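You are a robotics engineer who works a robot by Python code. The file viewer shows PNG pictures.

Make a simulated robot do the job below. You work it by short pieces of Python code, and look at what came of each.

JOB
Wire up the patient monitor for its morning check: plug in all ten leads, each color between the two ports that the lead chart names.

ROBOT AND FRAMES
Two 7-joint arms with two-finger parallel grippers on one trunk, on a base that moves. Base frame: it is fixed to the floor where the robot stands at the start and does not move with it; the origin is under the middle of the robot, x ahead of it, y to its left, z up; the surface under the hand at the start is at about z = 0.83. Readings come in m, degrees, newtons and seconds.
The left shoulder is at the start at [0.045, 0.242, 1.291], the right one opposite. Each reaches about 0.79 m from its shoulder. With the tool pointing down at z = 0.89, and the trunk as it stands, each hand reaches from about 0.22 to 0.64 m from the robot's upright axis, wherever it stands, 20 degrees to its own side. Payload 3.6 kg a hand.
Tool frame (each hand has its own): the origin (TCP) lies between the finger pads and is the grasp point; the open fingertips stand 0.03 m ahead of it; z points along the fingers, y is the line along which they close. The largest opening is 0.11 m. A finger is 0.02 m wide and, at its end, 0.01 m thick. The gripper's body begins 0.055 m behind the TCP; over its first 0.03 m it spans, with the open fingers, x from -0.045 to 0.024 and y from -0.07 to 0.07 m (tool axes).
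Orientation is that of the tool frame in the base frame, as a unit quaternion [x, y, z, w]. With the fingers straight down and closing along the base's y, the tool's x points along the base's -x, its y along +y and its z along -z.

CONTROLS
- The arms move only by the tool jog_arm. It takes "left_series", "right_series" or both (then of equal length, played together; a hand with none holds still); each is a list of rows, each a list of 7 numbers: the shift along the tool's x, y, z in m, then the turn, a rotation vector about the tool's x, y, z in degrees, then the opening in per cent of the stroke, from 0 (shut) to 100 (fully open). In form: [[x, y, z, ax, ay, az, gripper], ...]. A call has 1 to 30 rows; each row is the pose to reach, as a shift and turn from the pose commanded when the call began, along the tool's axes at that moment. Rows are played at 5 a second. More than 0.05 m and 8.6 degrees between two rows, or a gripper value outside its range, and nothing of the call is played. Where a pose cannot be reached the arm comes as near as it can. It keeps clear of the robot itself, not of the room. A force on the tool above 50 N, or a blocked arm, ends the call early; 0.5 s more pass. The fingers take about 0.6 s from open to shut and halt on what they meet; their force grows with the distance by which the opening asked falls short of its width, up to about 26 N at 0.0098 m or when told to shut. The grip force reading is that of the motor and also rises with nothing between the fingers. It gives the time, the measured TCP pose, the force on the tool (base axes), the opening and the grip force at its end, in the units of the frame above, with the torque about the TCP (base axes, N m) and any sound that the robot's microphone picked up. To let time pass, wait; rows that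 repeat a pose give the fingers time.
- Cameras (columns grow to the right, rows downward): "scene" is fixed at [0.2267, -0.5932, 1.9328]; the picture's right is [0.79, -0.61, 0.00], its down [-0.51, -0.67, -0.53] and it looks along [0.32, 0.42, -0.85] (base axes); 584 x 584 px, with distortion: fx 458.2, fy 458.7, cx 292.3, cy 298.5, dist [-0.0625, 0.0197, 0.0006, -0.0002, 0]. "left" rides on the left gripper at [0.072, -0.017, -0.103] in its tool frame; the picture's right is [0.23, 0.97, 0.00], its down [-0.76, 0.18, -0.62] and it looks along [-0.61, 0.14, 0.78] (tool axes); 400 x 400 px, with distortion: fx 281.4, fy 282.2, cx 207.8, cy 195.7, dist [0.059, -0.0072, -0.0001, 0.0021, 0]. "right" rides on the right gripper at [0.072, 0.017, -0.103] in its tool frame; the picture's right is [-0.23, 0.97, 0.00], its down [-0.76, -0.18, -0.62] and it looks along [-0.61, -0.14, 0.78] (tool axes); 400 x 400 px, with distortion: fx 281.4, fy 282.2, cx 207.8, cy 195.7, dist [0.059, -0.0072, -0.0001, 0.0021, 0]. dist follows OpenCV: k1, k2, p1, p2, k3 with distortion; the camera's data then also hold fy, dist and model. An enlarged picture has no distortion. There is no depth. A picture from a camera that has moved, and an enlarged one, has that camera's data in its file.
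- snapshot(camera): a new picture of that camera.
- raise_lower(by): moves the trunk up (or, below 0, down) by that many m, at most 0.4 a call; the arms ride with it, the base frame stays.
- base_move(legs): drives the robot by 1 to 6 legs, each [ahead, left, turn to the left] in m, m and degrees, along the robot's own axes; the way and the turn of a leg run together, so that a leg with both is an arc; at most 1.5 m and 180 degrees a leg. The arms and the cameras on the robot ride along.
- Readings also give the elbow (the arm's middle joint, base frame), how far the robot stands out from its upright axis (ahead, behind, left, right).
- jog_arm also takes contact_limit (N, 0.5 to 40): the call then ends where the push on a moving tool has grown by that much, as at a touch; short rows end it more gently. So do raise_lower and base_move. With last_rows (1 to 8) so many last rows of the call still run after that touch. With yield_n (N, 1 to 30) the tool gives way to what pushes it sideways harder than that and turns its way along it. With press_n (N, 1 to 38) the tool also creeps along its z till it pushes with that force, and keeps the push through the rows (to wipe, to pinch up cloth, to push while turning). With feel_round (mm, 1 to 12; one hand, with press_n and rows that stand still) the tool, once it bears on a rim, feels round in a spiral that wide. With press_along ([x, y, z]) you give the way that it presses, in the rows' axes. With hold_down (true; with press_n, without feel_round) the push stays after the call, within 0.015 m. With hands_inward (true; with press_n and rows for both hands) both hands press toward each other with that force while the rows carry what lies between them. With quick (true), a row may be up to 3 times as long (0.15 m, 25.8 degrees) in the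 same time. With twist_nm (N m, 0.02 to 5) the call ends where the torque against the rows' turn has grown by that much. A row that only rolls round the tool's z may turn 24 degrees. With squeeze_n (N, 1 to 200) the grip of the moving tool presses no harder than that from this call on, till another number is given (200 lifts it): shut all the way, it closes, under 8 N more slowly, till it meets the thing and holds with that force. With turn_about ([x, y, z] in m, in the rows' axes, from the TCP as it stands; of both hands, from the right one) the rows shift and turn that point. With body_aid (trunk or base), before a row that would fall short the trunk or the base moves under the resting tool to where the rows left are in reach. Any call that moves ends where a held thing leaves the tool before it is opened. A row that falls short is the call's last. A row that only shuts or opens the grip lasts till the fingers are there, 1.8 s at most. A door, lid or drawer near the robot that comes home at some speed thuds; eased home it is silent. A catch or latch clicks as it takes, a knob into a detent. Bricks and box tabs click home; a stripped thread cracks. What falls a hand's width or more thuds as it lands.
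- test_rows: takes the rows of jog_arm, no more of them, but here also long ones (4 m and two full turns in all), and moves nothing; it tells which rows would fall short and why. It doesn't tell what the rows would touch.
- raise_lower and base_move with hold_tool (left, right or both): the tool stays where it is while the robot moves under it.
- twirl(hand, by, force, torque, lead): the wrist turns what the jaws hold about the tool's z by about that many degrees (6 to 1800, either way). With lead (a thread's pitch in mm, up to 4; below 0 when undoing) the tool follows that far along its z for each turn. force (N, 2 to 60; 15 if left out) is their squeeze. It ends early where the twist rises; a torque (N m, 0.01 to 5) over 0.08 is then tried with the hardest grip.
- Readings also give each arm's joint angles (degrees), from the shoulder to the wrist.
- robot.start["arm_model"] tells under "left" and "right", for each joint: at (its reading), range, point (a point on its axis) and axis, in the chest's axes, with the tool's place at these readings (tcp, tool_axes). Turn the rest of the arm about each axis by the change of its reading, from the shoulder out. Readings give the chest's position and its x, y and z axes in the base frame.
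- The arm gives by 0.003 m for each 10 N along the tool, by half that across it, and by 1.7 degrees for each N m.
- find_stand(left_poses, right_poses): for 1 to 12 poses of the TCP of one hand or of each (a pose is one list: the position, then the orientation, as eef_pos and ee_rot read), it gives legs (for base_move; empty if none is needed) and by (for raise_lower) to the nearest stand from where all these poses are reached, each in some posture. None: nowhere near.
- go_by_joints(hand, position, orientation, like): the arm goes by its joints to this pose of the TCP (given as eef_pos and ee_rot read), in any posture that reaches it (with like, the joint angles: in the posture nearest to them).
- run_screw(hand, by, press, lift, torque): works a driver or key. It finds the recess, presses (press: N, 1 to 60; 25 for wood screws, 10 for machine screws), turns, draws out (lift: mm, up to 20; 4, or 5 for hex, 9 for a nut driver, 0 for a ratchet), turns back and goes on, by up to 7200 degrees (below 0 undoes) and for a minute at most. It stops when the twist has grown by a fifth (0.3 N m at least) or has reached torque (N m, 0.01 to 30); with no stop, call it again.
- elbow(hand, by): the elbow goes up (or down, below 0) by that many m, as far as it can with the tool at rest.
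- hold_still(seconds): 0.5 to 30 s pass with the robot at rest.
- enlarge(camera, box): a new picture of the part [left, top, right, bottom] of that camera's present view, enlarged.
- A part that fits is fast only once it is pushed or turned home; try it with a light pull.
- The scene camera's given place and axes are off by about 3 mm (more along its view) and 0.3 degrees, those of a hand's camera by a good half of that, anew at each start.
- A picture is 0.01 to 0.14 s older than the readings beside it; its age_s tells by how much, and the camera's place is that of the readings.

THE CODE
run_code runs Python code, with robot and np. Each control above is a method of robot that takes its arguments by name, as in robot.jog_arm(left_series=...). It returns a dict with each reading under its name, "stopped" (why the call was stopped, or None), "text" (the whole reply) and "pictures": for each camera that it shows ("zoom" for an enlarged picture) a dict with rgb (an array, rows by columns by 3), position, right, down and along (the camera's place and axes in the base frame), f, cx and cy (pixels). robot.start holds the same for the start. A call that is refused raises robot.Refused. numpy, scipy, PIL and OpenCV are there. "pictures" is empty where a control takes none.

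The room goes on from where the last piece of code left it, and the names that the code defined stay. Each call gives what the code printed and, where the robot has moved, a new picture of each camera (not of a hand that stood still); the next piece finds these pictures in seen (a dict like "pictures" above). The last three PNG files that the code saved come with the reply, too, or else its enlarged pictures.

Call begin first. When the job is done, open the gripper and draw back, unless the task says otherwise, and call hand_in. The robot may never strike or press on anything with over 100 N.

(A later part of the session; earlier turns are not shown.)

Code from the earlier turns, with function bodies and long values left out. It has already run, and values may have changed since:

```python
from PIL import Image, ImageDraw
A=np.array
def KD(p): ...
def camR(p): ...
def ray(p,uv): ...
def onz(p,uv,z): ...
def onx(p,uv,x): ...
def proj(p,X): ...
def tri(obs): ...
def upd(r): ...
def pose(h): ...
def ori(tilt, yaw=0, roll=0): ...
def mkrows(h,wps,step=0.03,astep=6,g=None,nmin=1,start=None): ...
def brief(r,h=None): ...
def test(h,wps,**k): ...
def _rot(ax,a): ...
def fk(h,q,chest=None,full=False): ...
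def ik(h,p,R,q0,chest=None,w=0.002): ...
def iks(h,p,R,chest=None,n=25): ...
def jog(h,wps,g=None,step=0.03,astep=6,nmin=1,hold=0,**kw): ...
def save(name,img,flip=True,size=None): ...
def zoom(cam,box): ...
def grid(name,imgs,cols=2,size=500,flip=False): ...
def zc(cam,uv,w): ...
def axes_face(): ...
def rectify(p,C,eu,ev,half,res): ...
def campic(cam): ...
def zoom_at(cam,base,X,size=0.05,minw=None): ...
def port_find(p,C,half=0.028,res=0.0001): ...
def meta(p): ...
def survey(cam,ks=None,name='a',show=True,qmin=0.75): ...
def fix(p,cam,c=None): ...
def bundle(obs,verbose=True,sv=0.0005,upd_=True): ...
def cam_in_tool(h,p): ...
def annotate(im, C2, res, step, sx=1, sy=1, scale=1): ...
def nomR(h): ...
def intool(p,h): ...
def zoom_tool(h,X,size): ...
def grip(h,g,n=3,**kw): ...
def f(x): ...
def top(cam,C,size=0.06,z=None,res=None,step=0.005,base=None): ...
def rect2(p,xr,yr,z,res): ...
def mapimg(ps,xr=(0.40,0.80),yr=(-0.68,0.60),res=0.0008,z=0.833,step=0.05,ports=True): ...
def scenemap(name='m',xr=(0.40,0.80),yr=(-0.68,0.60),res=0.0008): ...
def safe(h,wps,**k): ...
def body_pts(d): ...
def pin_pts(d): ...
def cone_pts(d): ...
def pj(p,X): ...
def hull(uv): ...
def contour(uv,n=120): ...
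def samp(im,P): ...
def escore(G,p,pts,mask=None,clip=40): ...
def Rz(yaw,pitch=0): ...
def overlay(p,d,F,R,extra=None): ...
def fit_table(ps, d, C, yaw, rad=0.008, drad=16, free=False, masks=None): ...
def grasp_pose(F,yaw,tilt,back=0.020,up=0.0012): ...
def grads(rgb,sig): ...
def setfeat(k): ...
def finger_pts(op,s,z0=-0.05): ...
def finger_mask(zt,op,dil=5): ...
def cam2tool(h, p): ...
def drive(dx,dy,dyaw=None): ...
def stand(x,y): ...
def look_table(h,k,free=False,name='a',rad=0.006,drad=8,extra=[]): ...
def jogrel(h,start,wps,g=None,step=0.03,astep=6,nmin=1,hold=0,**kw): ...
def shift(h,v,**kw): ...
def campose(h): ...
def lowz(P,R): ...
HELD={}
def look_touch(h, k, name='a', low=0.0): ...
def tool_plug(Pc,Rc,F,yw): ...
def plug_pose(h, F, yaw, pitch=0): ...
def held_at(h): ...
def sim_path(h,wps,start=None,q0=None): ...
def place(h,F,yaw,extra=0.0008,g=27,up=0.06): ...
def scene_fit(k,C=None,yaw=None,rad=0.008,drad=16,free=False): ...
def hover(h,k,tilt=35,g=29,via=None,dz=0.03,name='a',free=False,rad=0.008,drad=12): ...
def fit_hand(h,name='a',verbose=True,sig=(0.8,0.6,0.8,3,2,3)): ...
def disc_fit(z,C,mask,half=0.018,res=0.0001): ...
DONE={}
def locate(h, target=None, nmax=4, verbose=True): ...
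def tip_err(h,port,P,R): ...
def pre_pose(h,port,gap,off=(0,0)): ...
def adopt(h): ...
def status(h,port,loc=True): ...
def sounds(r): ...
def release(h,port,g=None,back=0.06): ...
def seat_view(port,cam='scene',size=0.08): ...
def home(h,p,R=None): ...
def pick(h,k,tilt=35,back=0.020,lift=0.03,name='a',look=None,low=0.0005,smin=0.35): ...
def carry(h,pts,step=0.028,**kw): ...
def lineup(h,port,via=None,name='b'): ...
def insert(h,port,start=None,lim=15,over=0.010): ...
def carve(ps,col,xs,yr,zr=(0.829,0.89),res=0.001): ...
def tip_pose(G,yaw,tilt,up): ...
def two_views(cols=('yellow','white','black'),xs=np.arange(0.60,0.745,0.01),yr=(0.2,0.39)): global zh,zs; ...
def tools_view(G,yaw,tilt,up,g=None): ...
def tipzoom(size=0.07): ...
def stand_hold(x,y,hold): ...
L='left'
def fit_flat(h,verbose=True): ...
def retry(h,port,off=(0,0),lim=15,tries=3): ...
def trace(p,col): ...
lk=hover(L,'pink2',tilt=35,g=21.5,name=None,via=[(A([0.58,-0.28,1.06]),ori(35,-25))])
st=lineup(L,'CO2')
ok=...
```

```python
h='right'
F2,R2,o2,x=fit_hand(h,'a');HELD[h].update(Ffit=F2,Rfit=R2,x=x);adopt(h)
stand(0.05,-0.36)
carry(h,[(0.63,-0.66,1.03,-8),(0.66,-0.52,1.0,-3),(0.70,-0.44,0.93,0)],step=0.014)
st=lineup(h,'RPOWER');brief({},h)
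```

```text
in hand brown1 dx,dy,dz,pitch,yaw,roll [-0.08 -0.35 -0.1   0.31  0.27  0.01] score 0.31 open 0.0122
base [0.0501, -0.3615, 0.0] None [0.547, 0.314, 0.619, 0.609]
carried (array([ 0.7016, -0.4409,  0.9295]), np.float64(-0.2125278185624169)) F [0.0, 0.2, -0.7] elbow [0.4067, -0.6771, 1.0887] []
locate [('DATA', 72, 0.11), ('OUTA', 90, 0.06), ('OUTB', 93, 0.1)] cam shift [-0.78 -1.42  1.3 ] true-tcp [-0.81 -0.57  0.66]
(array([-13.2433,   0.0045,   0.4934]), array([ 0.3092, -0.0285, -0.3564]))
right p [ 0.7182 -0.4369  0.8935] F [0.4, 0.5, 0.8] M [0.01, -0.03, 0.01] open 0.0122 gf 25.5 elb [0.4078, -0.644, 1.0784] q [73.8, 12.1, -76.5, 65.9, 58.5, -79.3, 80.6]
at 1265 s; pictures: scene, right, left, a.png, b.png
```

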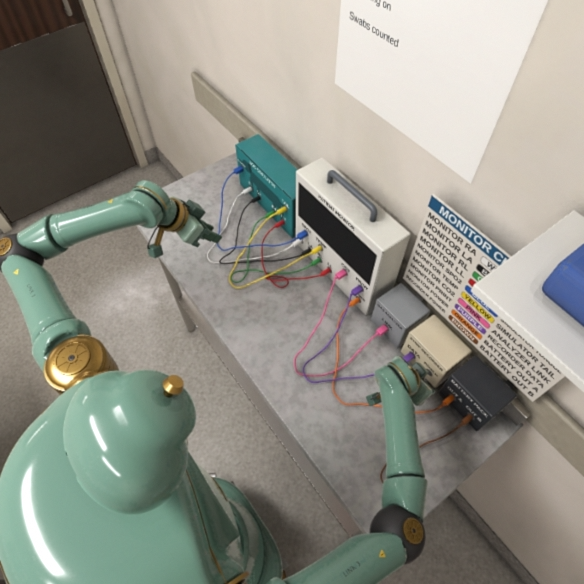

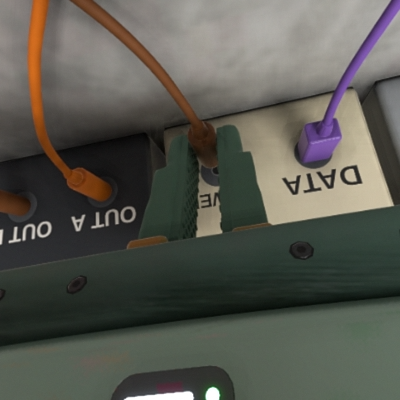

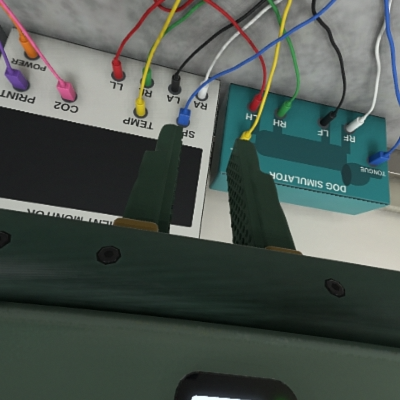

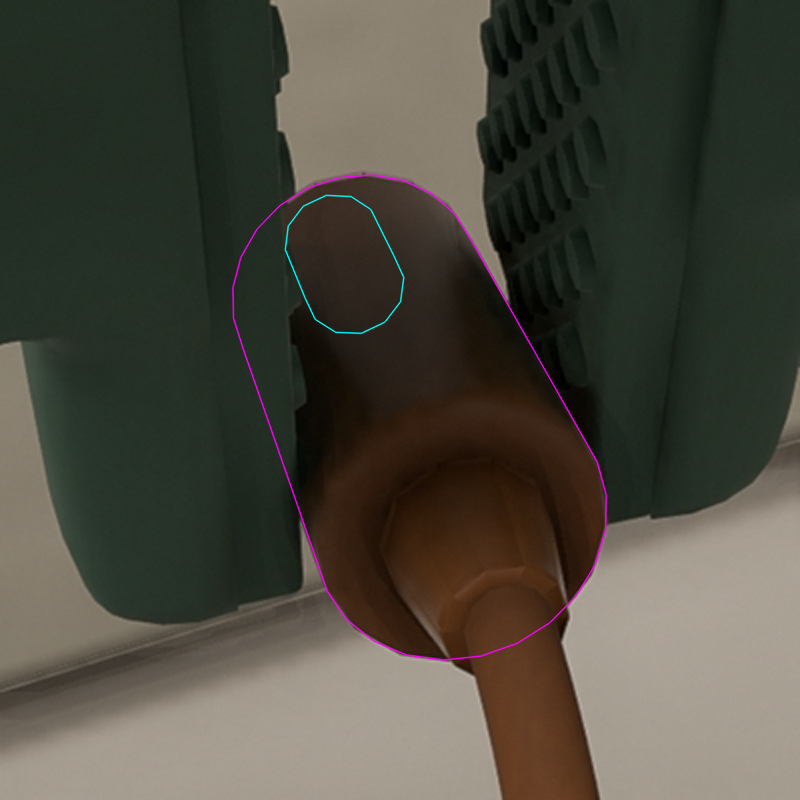

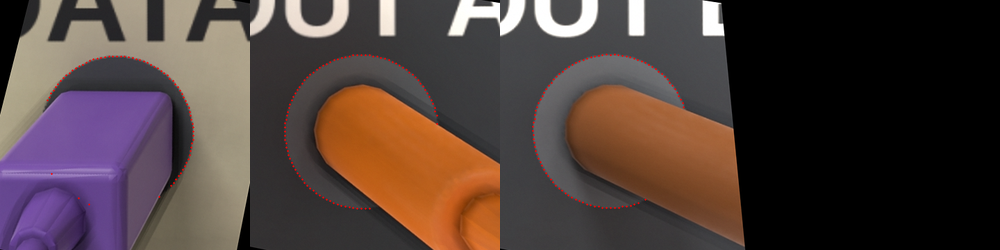

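```python
ok=insert(h,'RPOWER',st)
if not ok and status(h,'RPOWER')[2][0]<2.3: ok=retry(h,'RPOWER',tries=2)
print(ok)
if ok:
    release(h,'RPOWER')
    safe(h,[(A([0.62,-0.48,1.04]),ori(35,0)),(A([0.44,-0.78,1.12]),ori(35,0))],hold=1)
    scenemap('m')
```

```text
tip [-3.35  0.07 -0.24] body gap 12.85 ang [-0.2 -0.2  0.4] n 3 F [-0.7, -0.3, 0.6] M [0.01, 0.02, 0.01] open 0.0122
tip [ 3.96  0.09 -0.54] body gap 5.54 ang [-0.3  0.1 -0.1] n 2 F [-4.6, -1.6, 1.2] M [-0.02, 0.06, -0.03] open 0.0122
STOPPED: stopped in row 21 (right hand): the force on the tool changed by as much as was asked; the commanded pose now lies on the row's line, as far along as the tool got
tip [11.02  0.01 -0.41] body gap -1.52 ang [-0.3 -0.3 -0.2] n 2 F [-6.3, -2.9, 1.7] M [-0.03, 0.13, -0.04] open 0.0122
['heard: snap']
True
released RPOWER brown1 []
at 1283 s; pictures: scene, right, m.png
```

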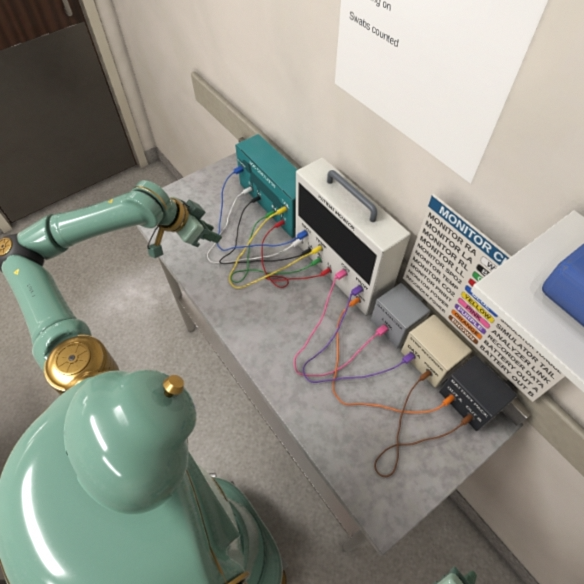

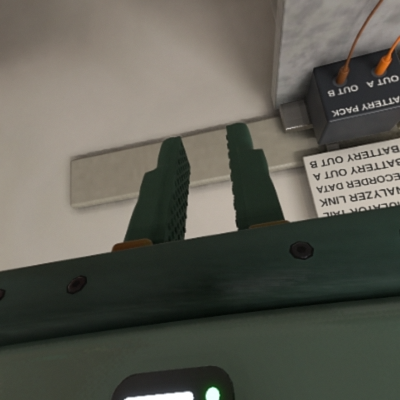

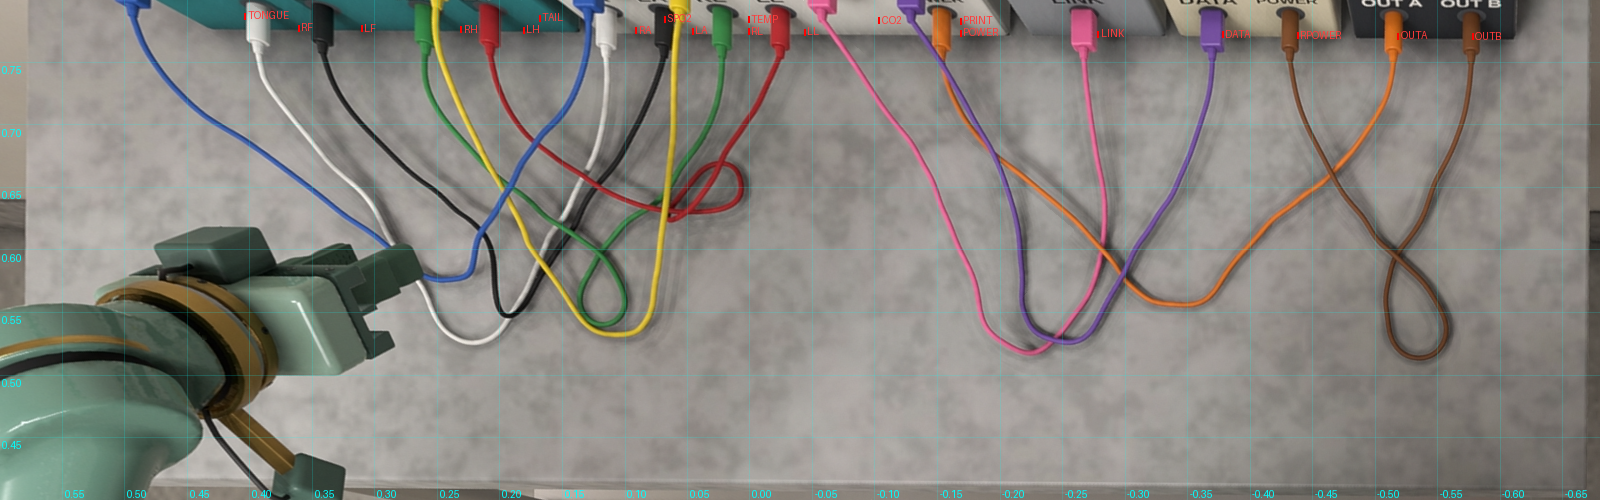

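```python
safe(L,[(A([0.36,0.12,1.15]),ori(25,0))],g=100,hold=2)
safe(h,[(A([0.36,-0.80,1.14]),ori(25,0))],g=100,hold=2)
r=upd(robot.hold_still(seconds=5));print(sounds(r));brief({})
order=['RA','RF','LA','LF','RL','RH','LL','LH','SPO2','TONGUE','TEMP','TAIL','CO2','LINK','PRINT','DATA','POWER','OUTA','RPOWER','OUTB']
ims=[]
for p in order:
    I=Image.fromarray(seat_view(p,size=0.075)).resize((320,320),Image.LANCZOS);ImageDraw.Draw(I).text((4,4),p+' '+DONE[p],fill=(255,0,0));ims.append(A(I))
grid('a',ims,cols=5,size=320)
z=zoom('scene',[395,185,570,410]);save('b',z['rgb'],flip=False,size=1000)
save('c',zoom('scene',[195,110,520,435])['rgb'],flip=False,size=1100)
```

```text
[]
left p [0.3588 0.1187 1.1482] F [-1.2, 0.5, -0.4] M [0.02, -0.01, -0.04] open 0.1101 gf 0.1 elb [0.0177, 0.1724, 1.2102] q [98.9, 114.6, -64.2, 128.9, 133.1, -105.2, 49.7]
right p [ 0.3599 -0.7999  1.1411] F [-0.4, 0.1, -0.8] M [0.0, -0.05, -0.04] open 0.1098 gf 0.0 elb [0.0134, -0.897, 1.2469] q [82.3, 115.7, -52.1, 136.6, 129.7, -93.4, 52.9]
at 1290 s; pictures: scene, right, left, a.png, b.png, c.png
```

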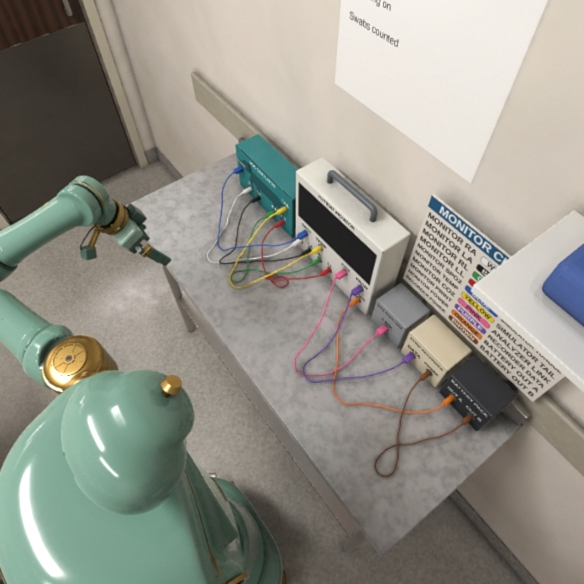

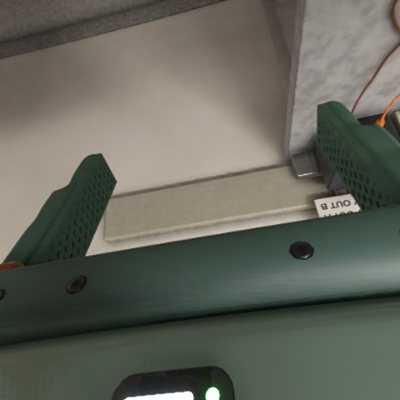

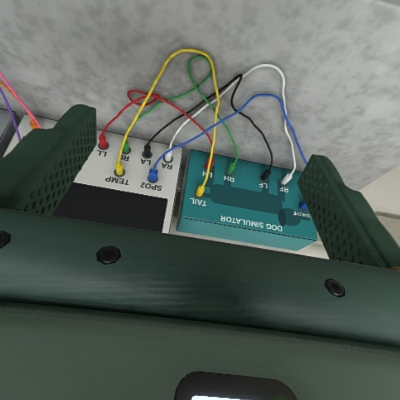

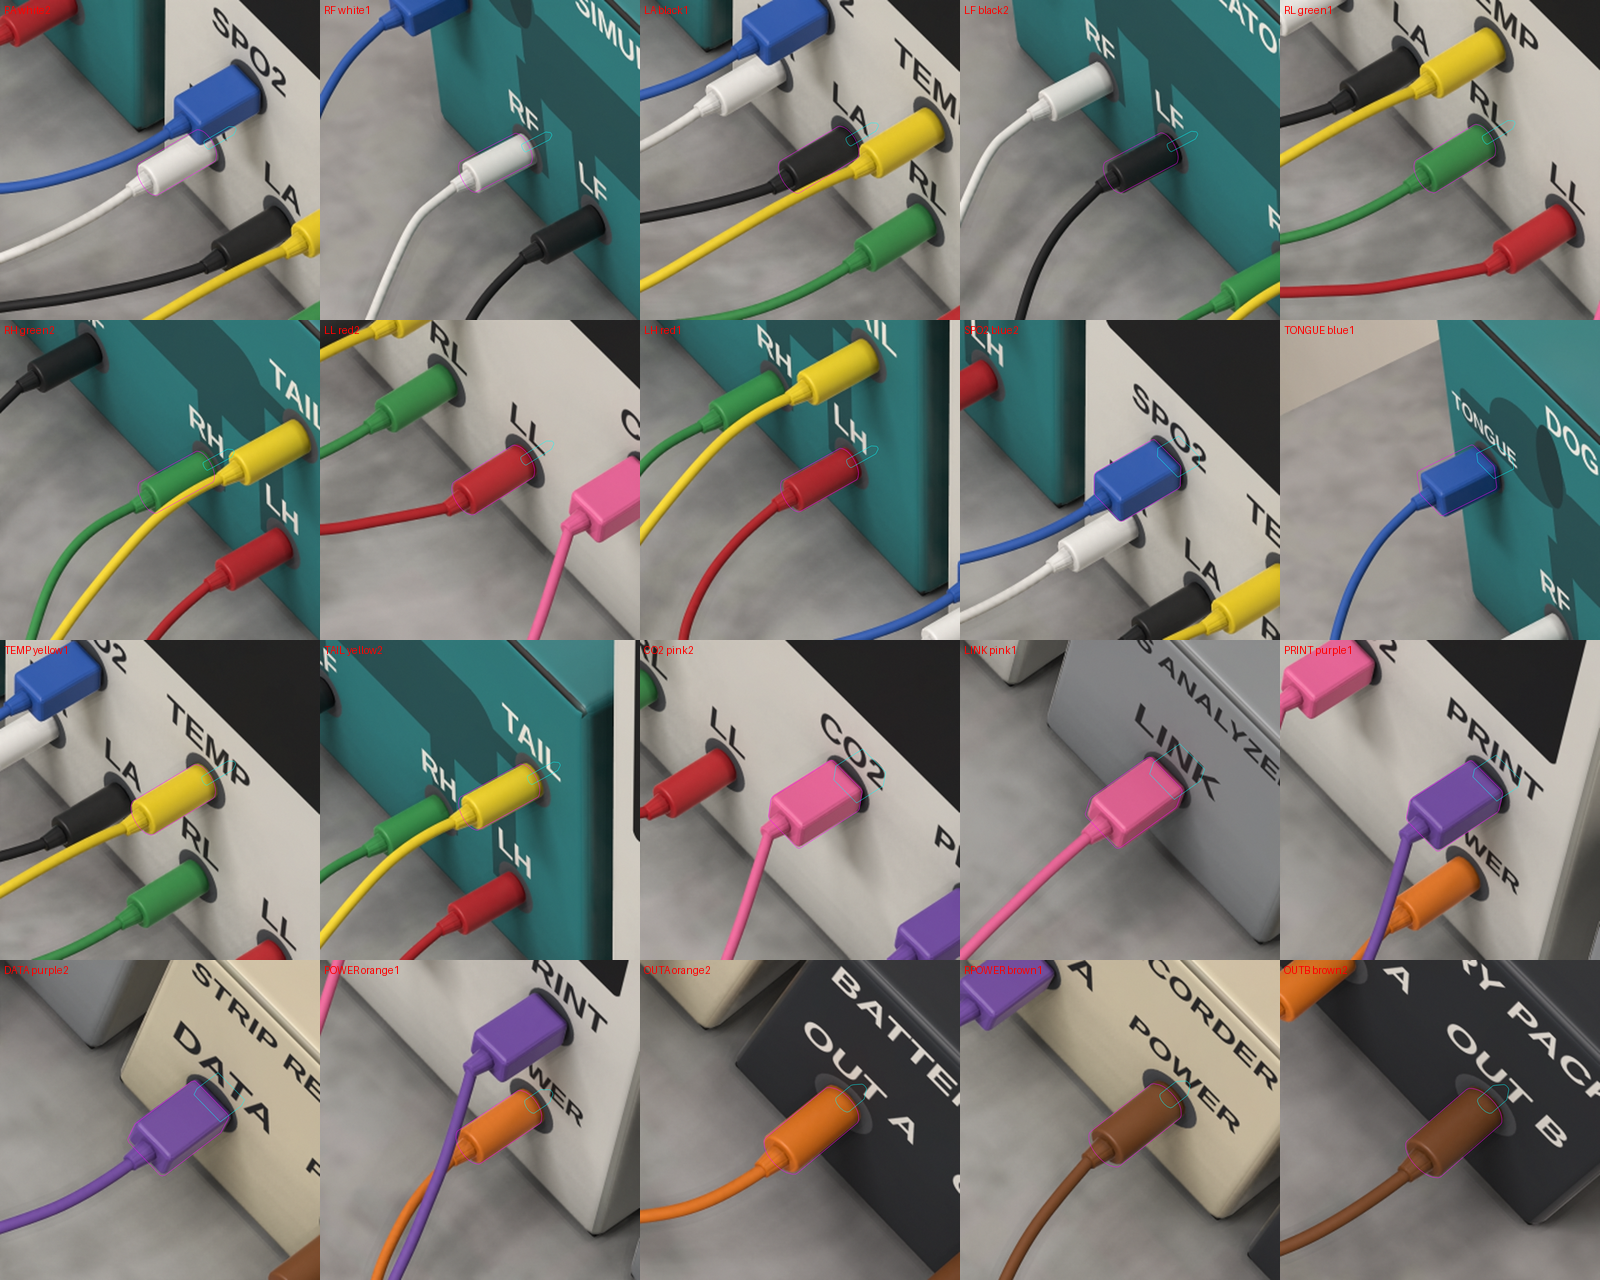

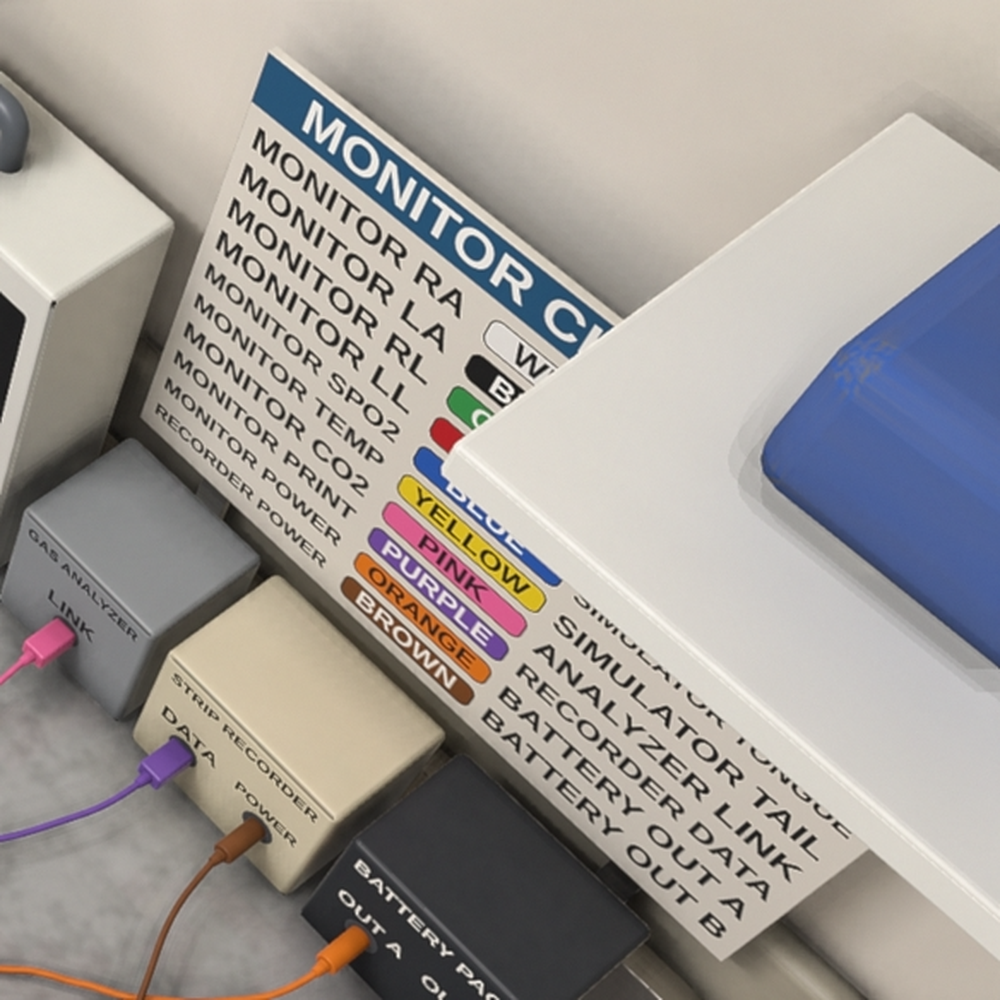

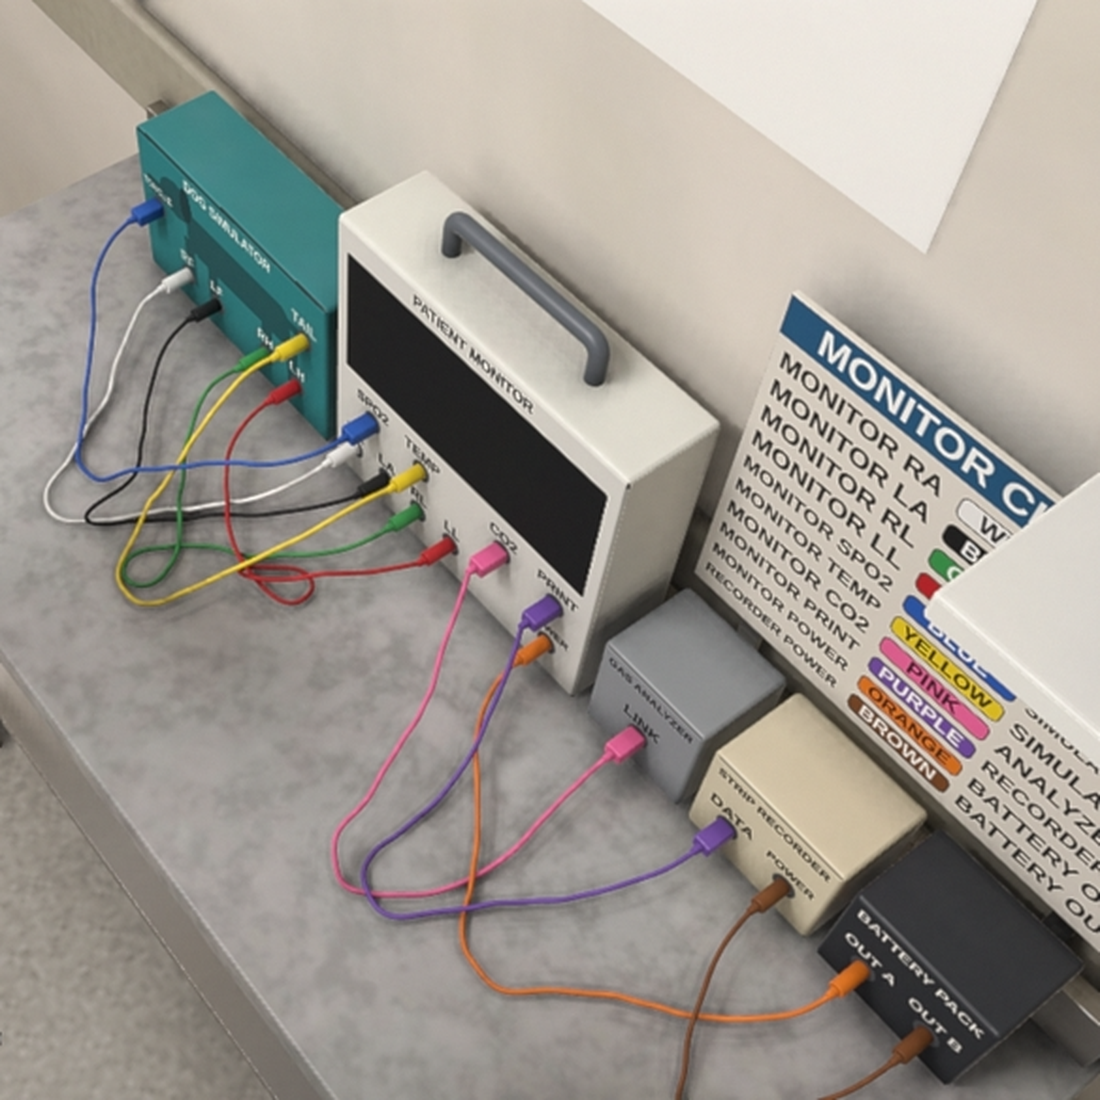

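```python
safe(h,[(A([0.46,-0.68,1.14]),ori(45,0)),(A([0.52,-0.56,1.15]),ori(60,0))],hold=1)
b=campic(h);save('a',zoom(h,[70,0,330,260])['rgb'],flip=True,size=1000)
safe(h,[(A([0.46,-0.68,1.14]),ori(45,0)),(A([0.36,-0.80,1.14]),ori(25,0))],hold=1);brief({})
```

```text
Traceback (most recent call last):
  File "code157", line 1, in <module>
    safe(h,[(A([0.46,-0.68,1.14]),ori(45,0)),(A([0.52,-0.56,1.15]),ori(60,0))],hold=1)
    ~~~~^^^^^^^^^^^^^^^^^^^^^^^^^^^^^^^^^^^^^^^^^^^^^^^^^^^^^^^^^^^^^^^^^^^^^^^^^^^^^^
  File "code21", line 7, in safe
    if 'every row' not in tx: raise RuntimeError(tx)
                              ^^^^^^^^^^^^^^^^^^^^^^
RuntimeError: right hand would fall short: row 3, 4, 5, 6 (row 3: joint 4 at its end (1 is at the shoulder); short by 0.051 m and 7.0 degrees; another posture of the arm reaches the last pose; with body_aid the robot looks for a place from which the rows are in reach)
at 1290 s; pictures: scene
```

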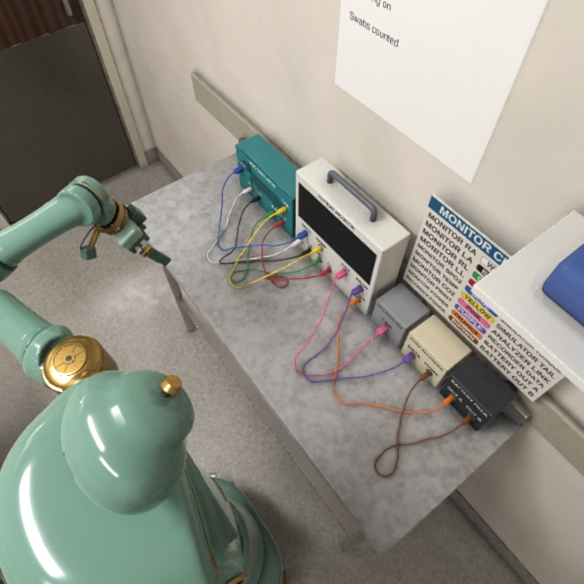

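```python
w=[(A([0.50,-0.78,1.14]),ori(35,5)),(A([0.60,-0.62,1.15]),ori(60,12))]
safe(h,w,hold=1)
save('a',zoom(h,[60,0,330,270])['rgb'],flip=True,size=1000)
safe(h,[w[0],(A([0.37,-0.81,1.14]),ori(25,0))],hold=1);brief({})
```

```text
left p [0.3592 0.1186 1.1481] F [-0.2, 0.1, 0.4] M [-0.02, 0.03, 0.02] open 0.1101 gf 0.1 elb [0.0172, 0.1735, 1.2055] q [98.8, 114.6, -63.7, 128.8, 133.5, -105.6, 49.9]
right p [ 0.3696 -0.8096  1.1379] F [0.4, -0.5, 0.6] M [0.0, 0.01, 0.02] open 0.1098 gf 0.1 elb [0.0186, -0.8965, 1.2506] q [79.4, 115.3, -51.0, 134.4, 128.4, -91.4, 51.0]
at 1296 s; pictures: scene, right, a.png
```

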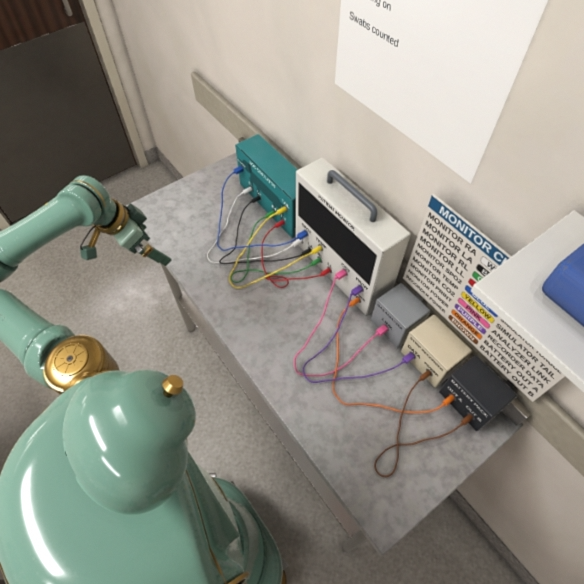

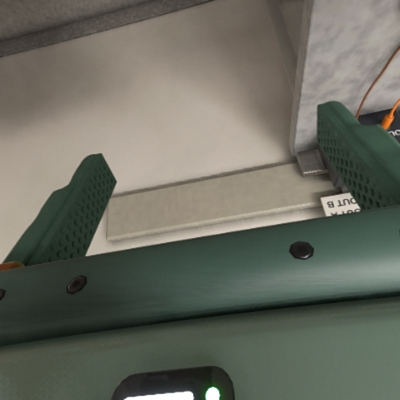

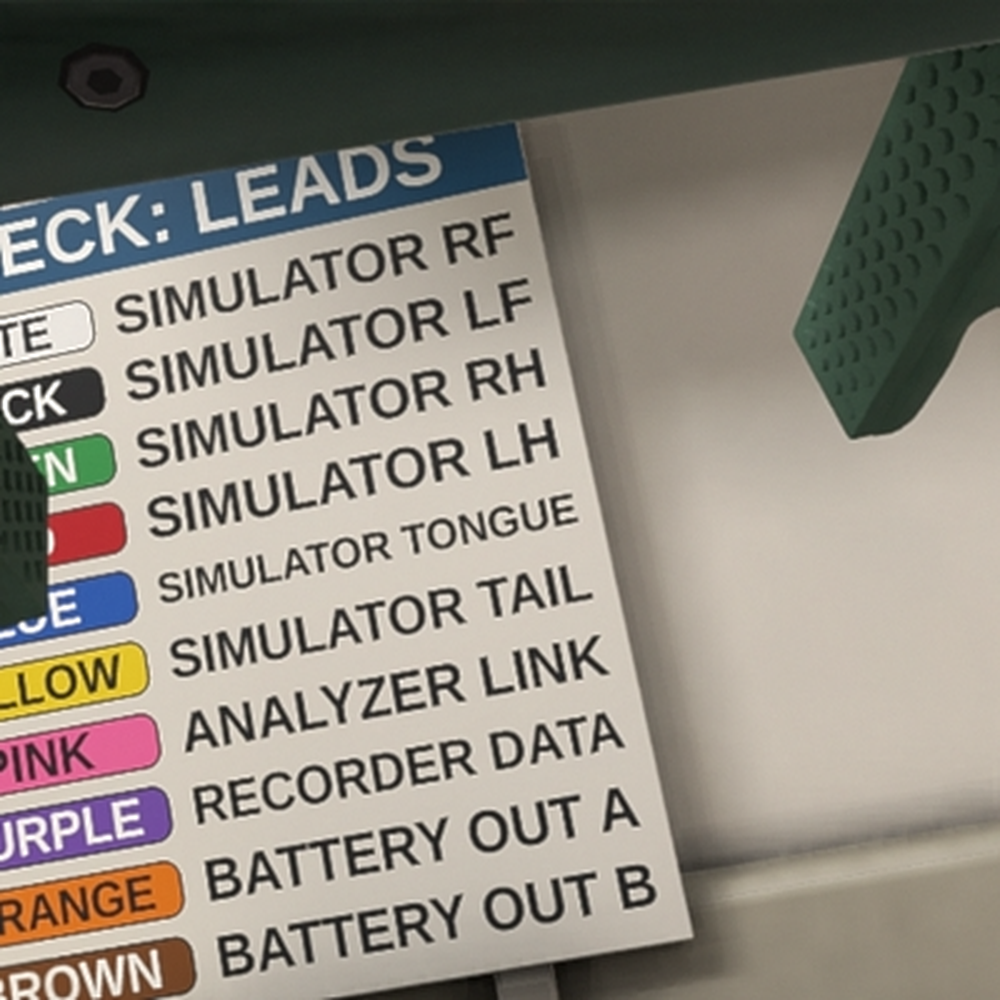

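Request:
hand_in()

```text
Handed in.
```

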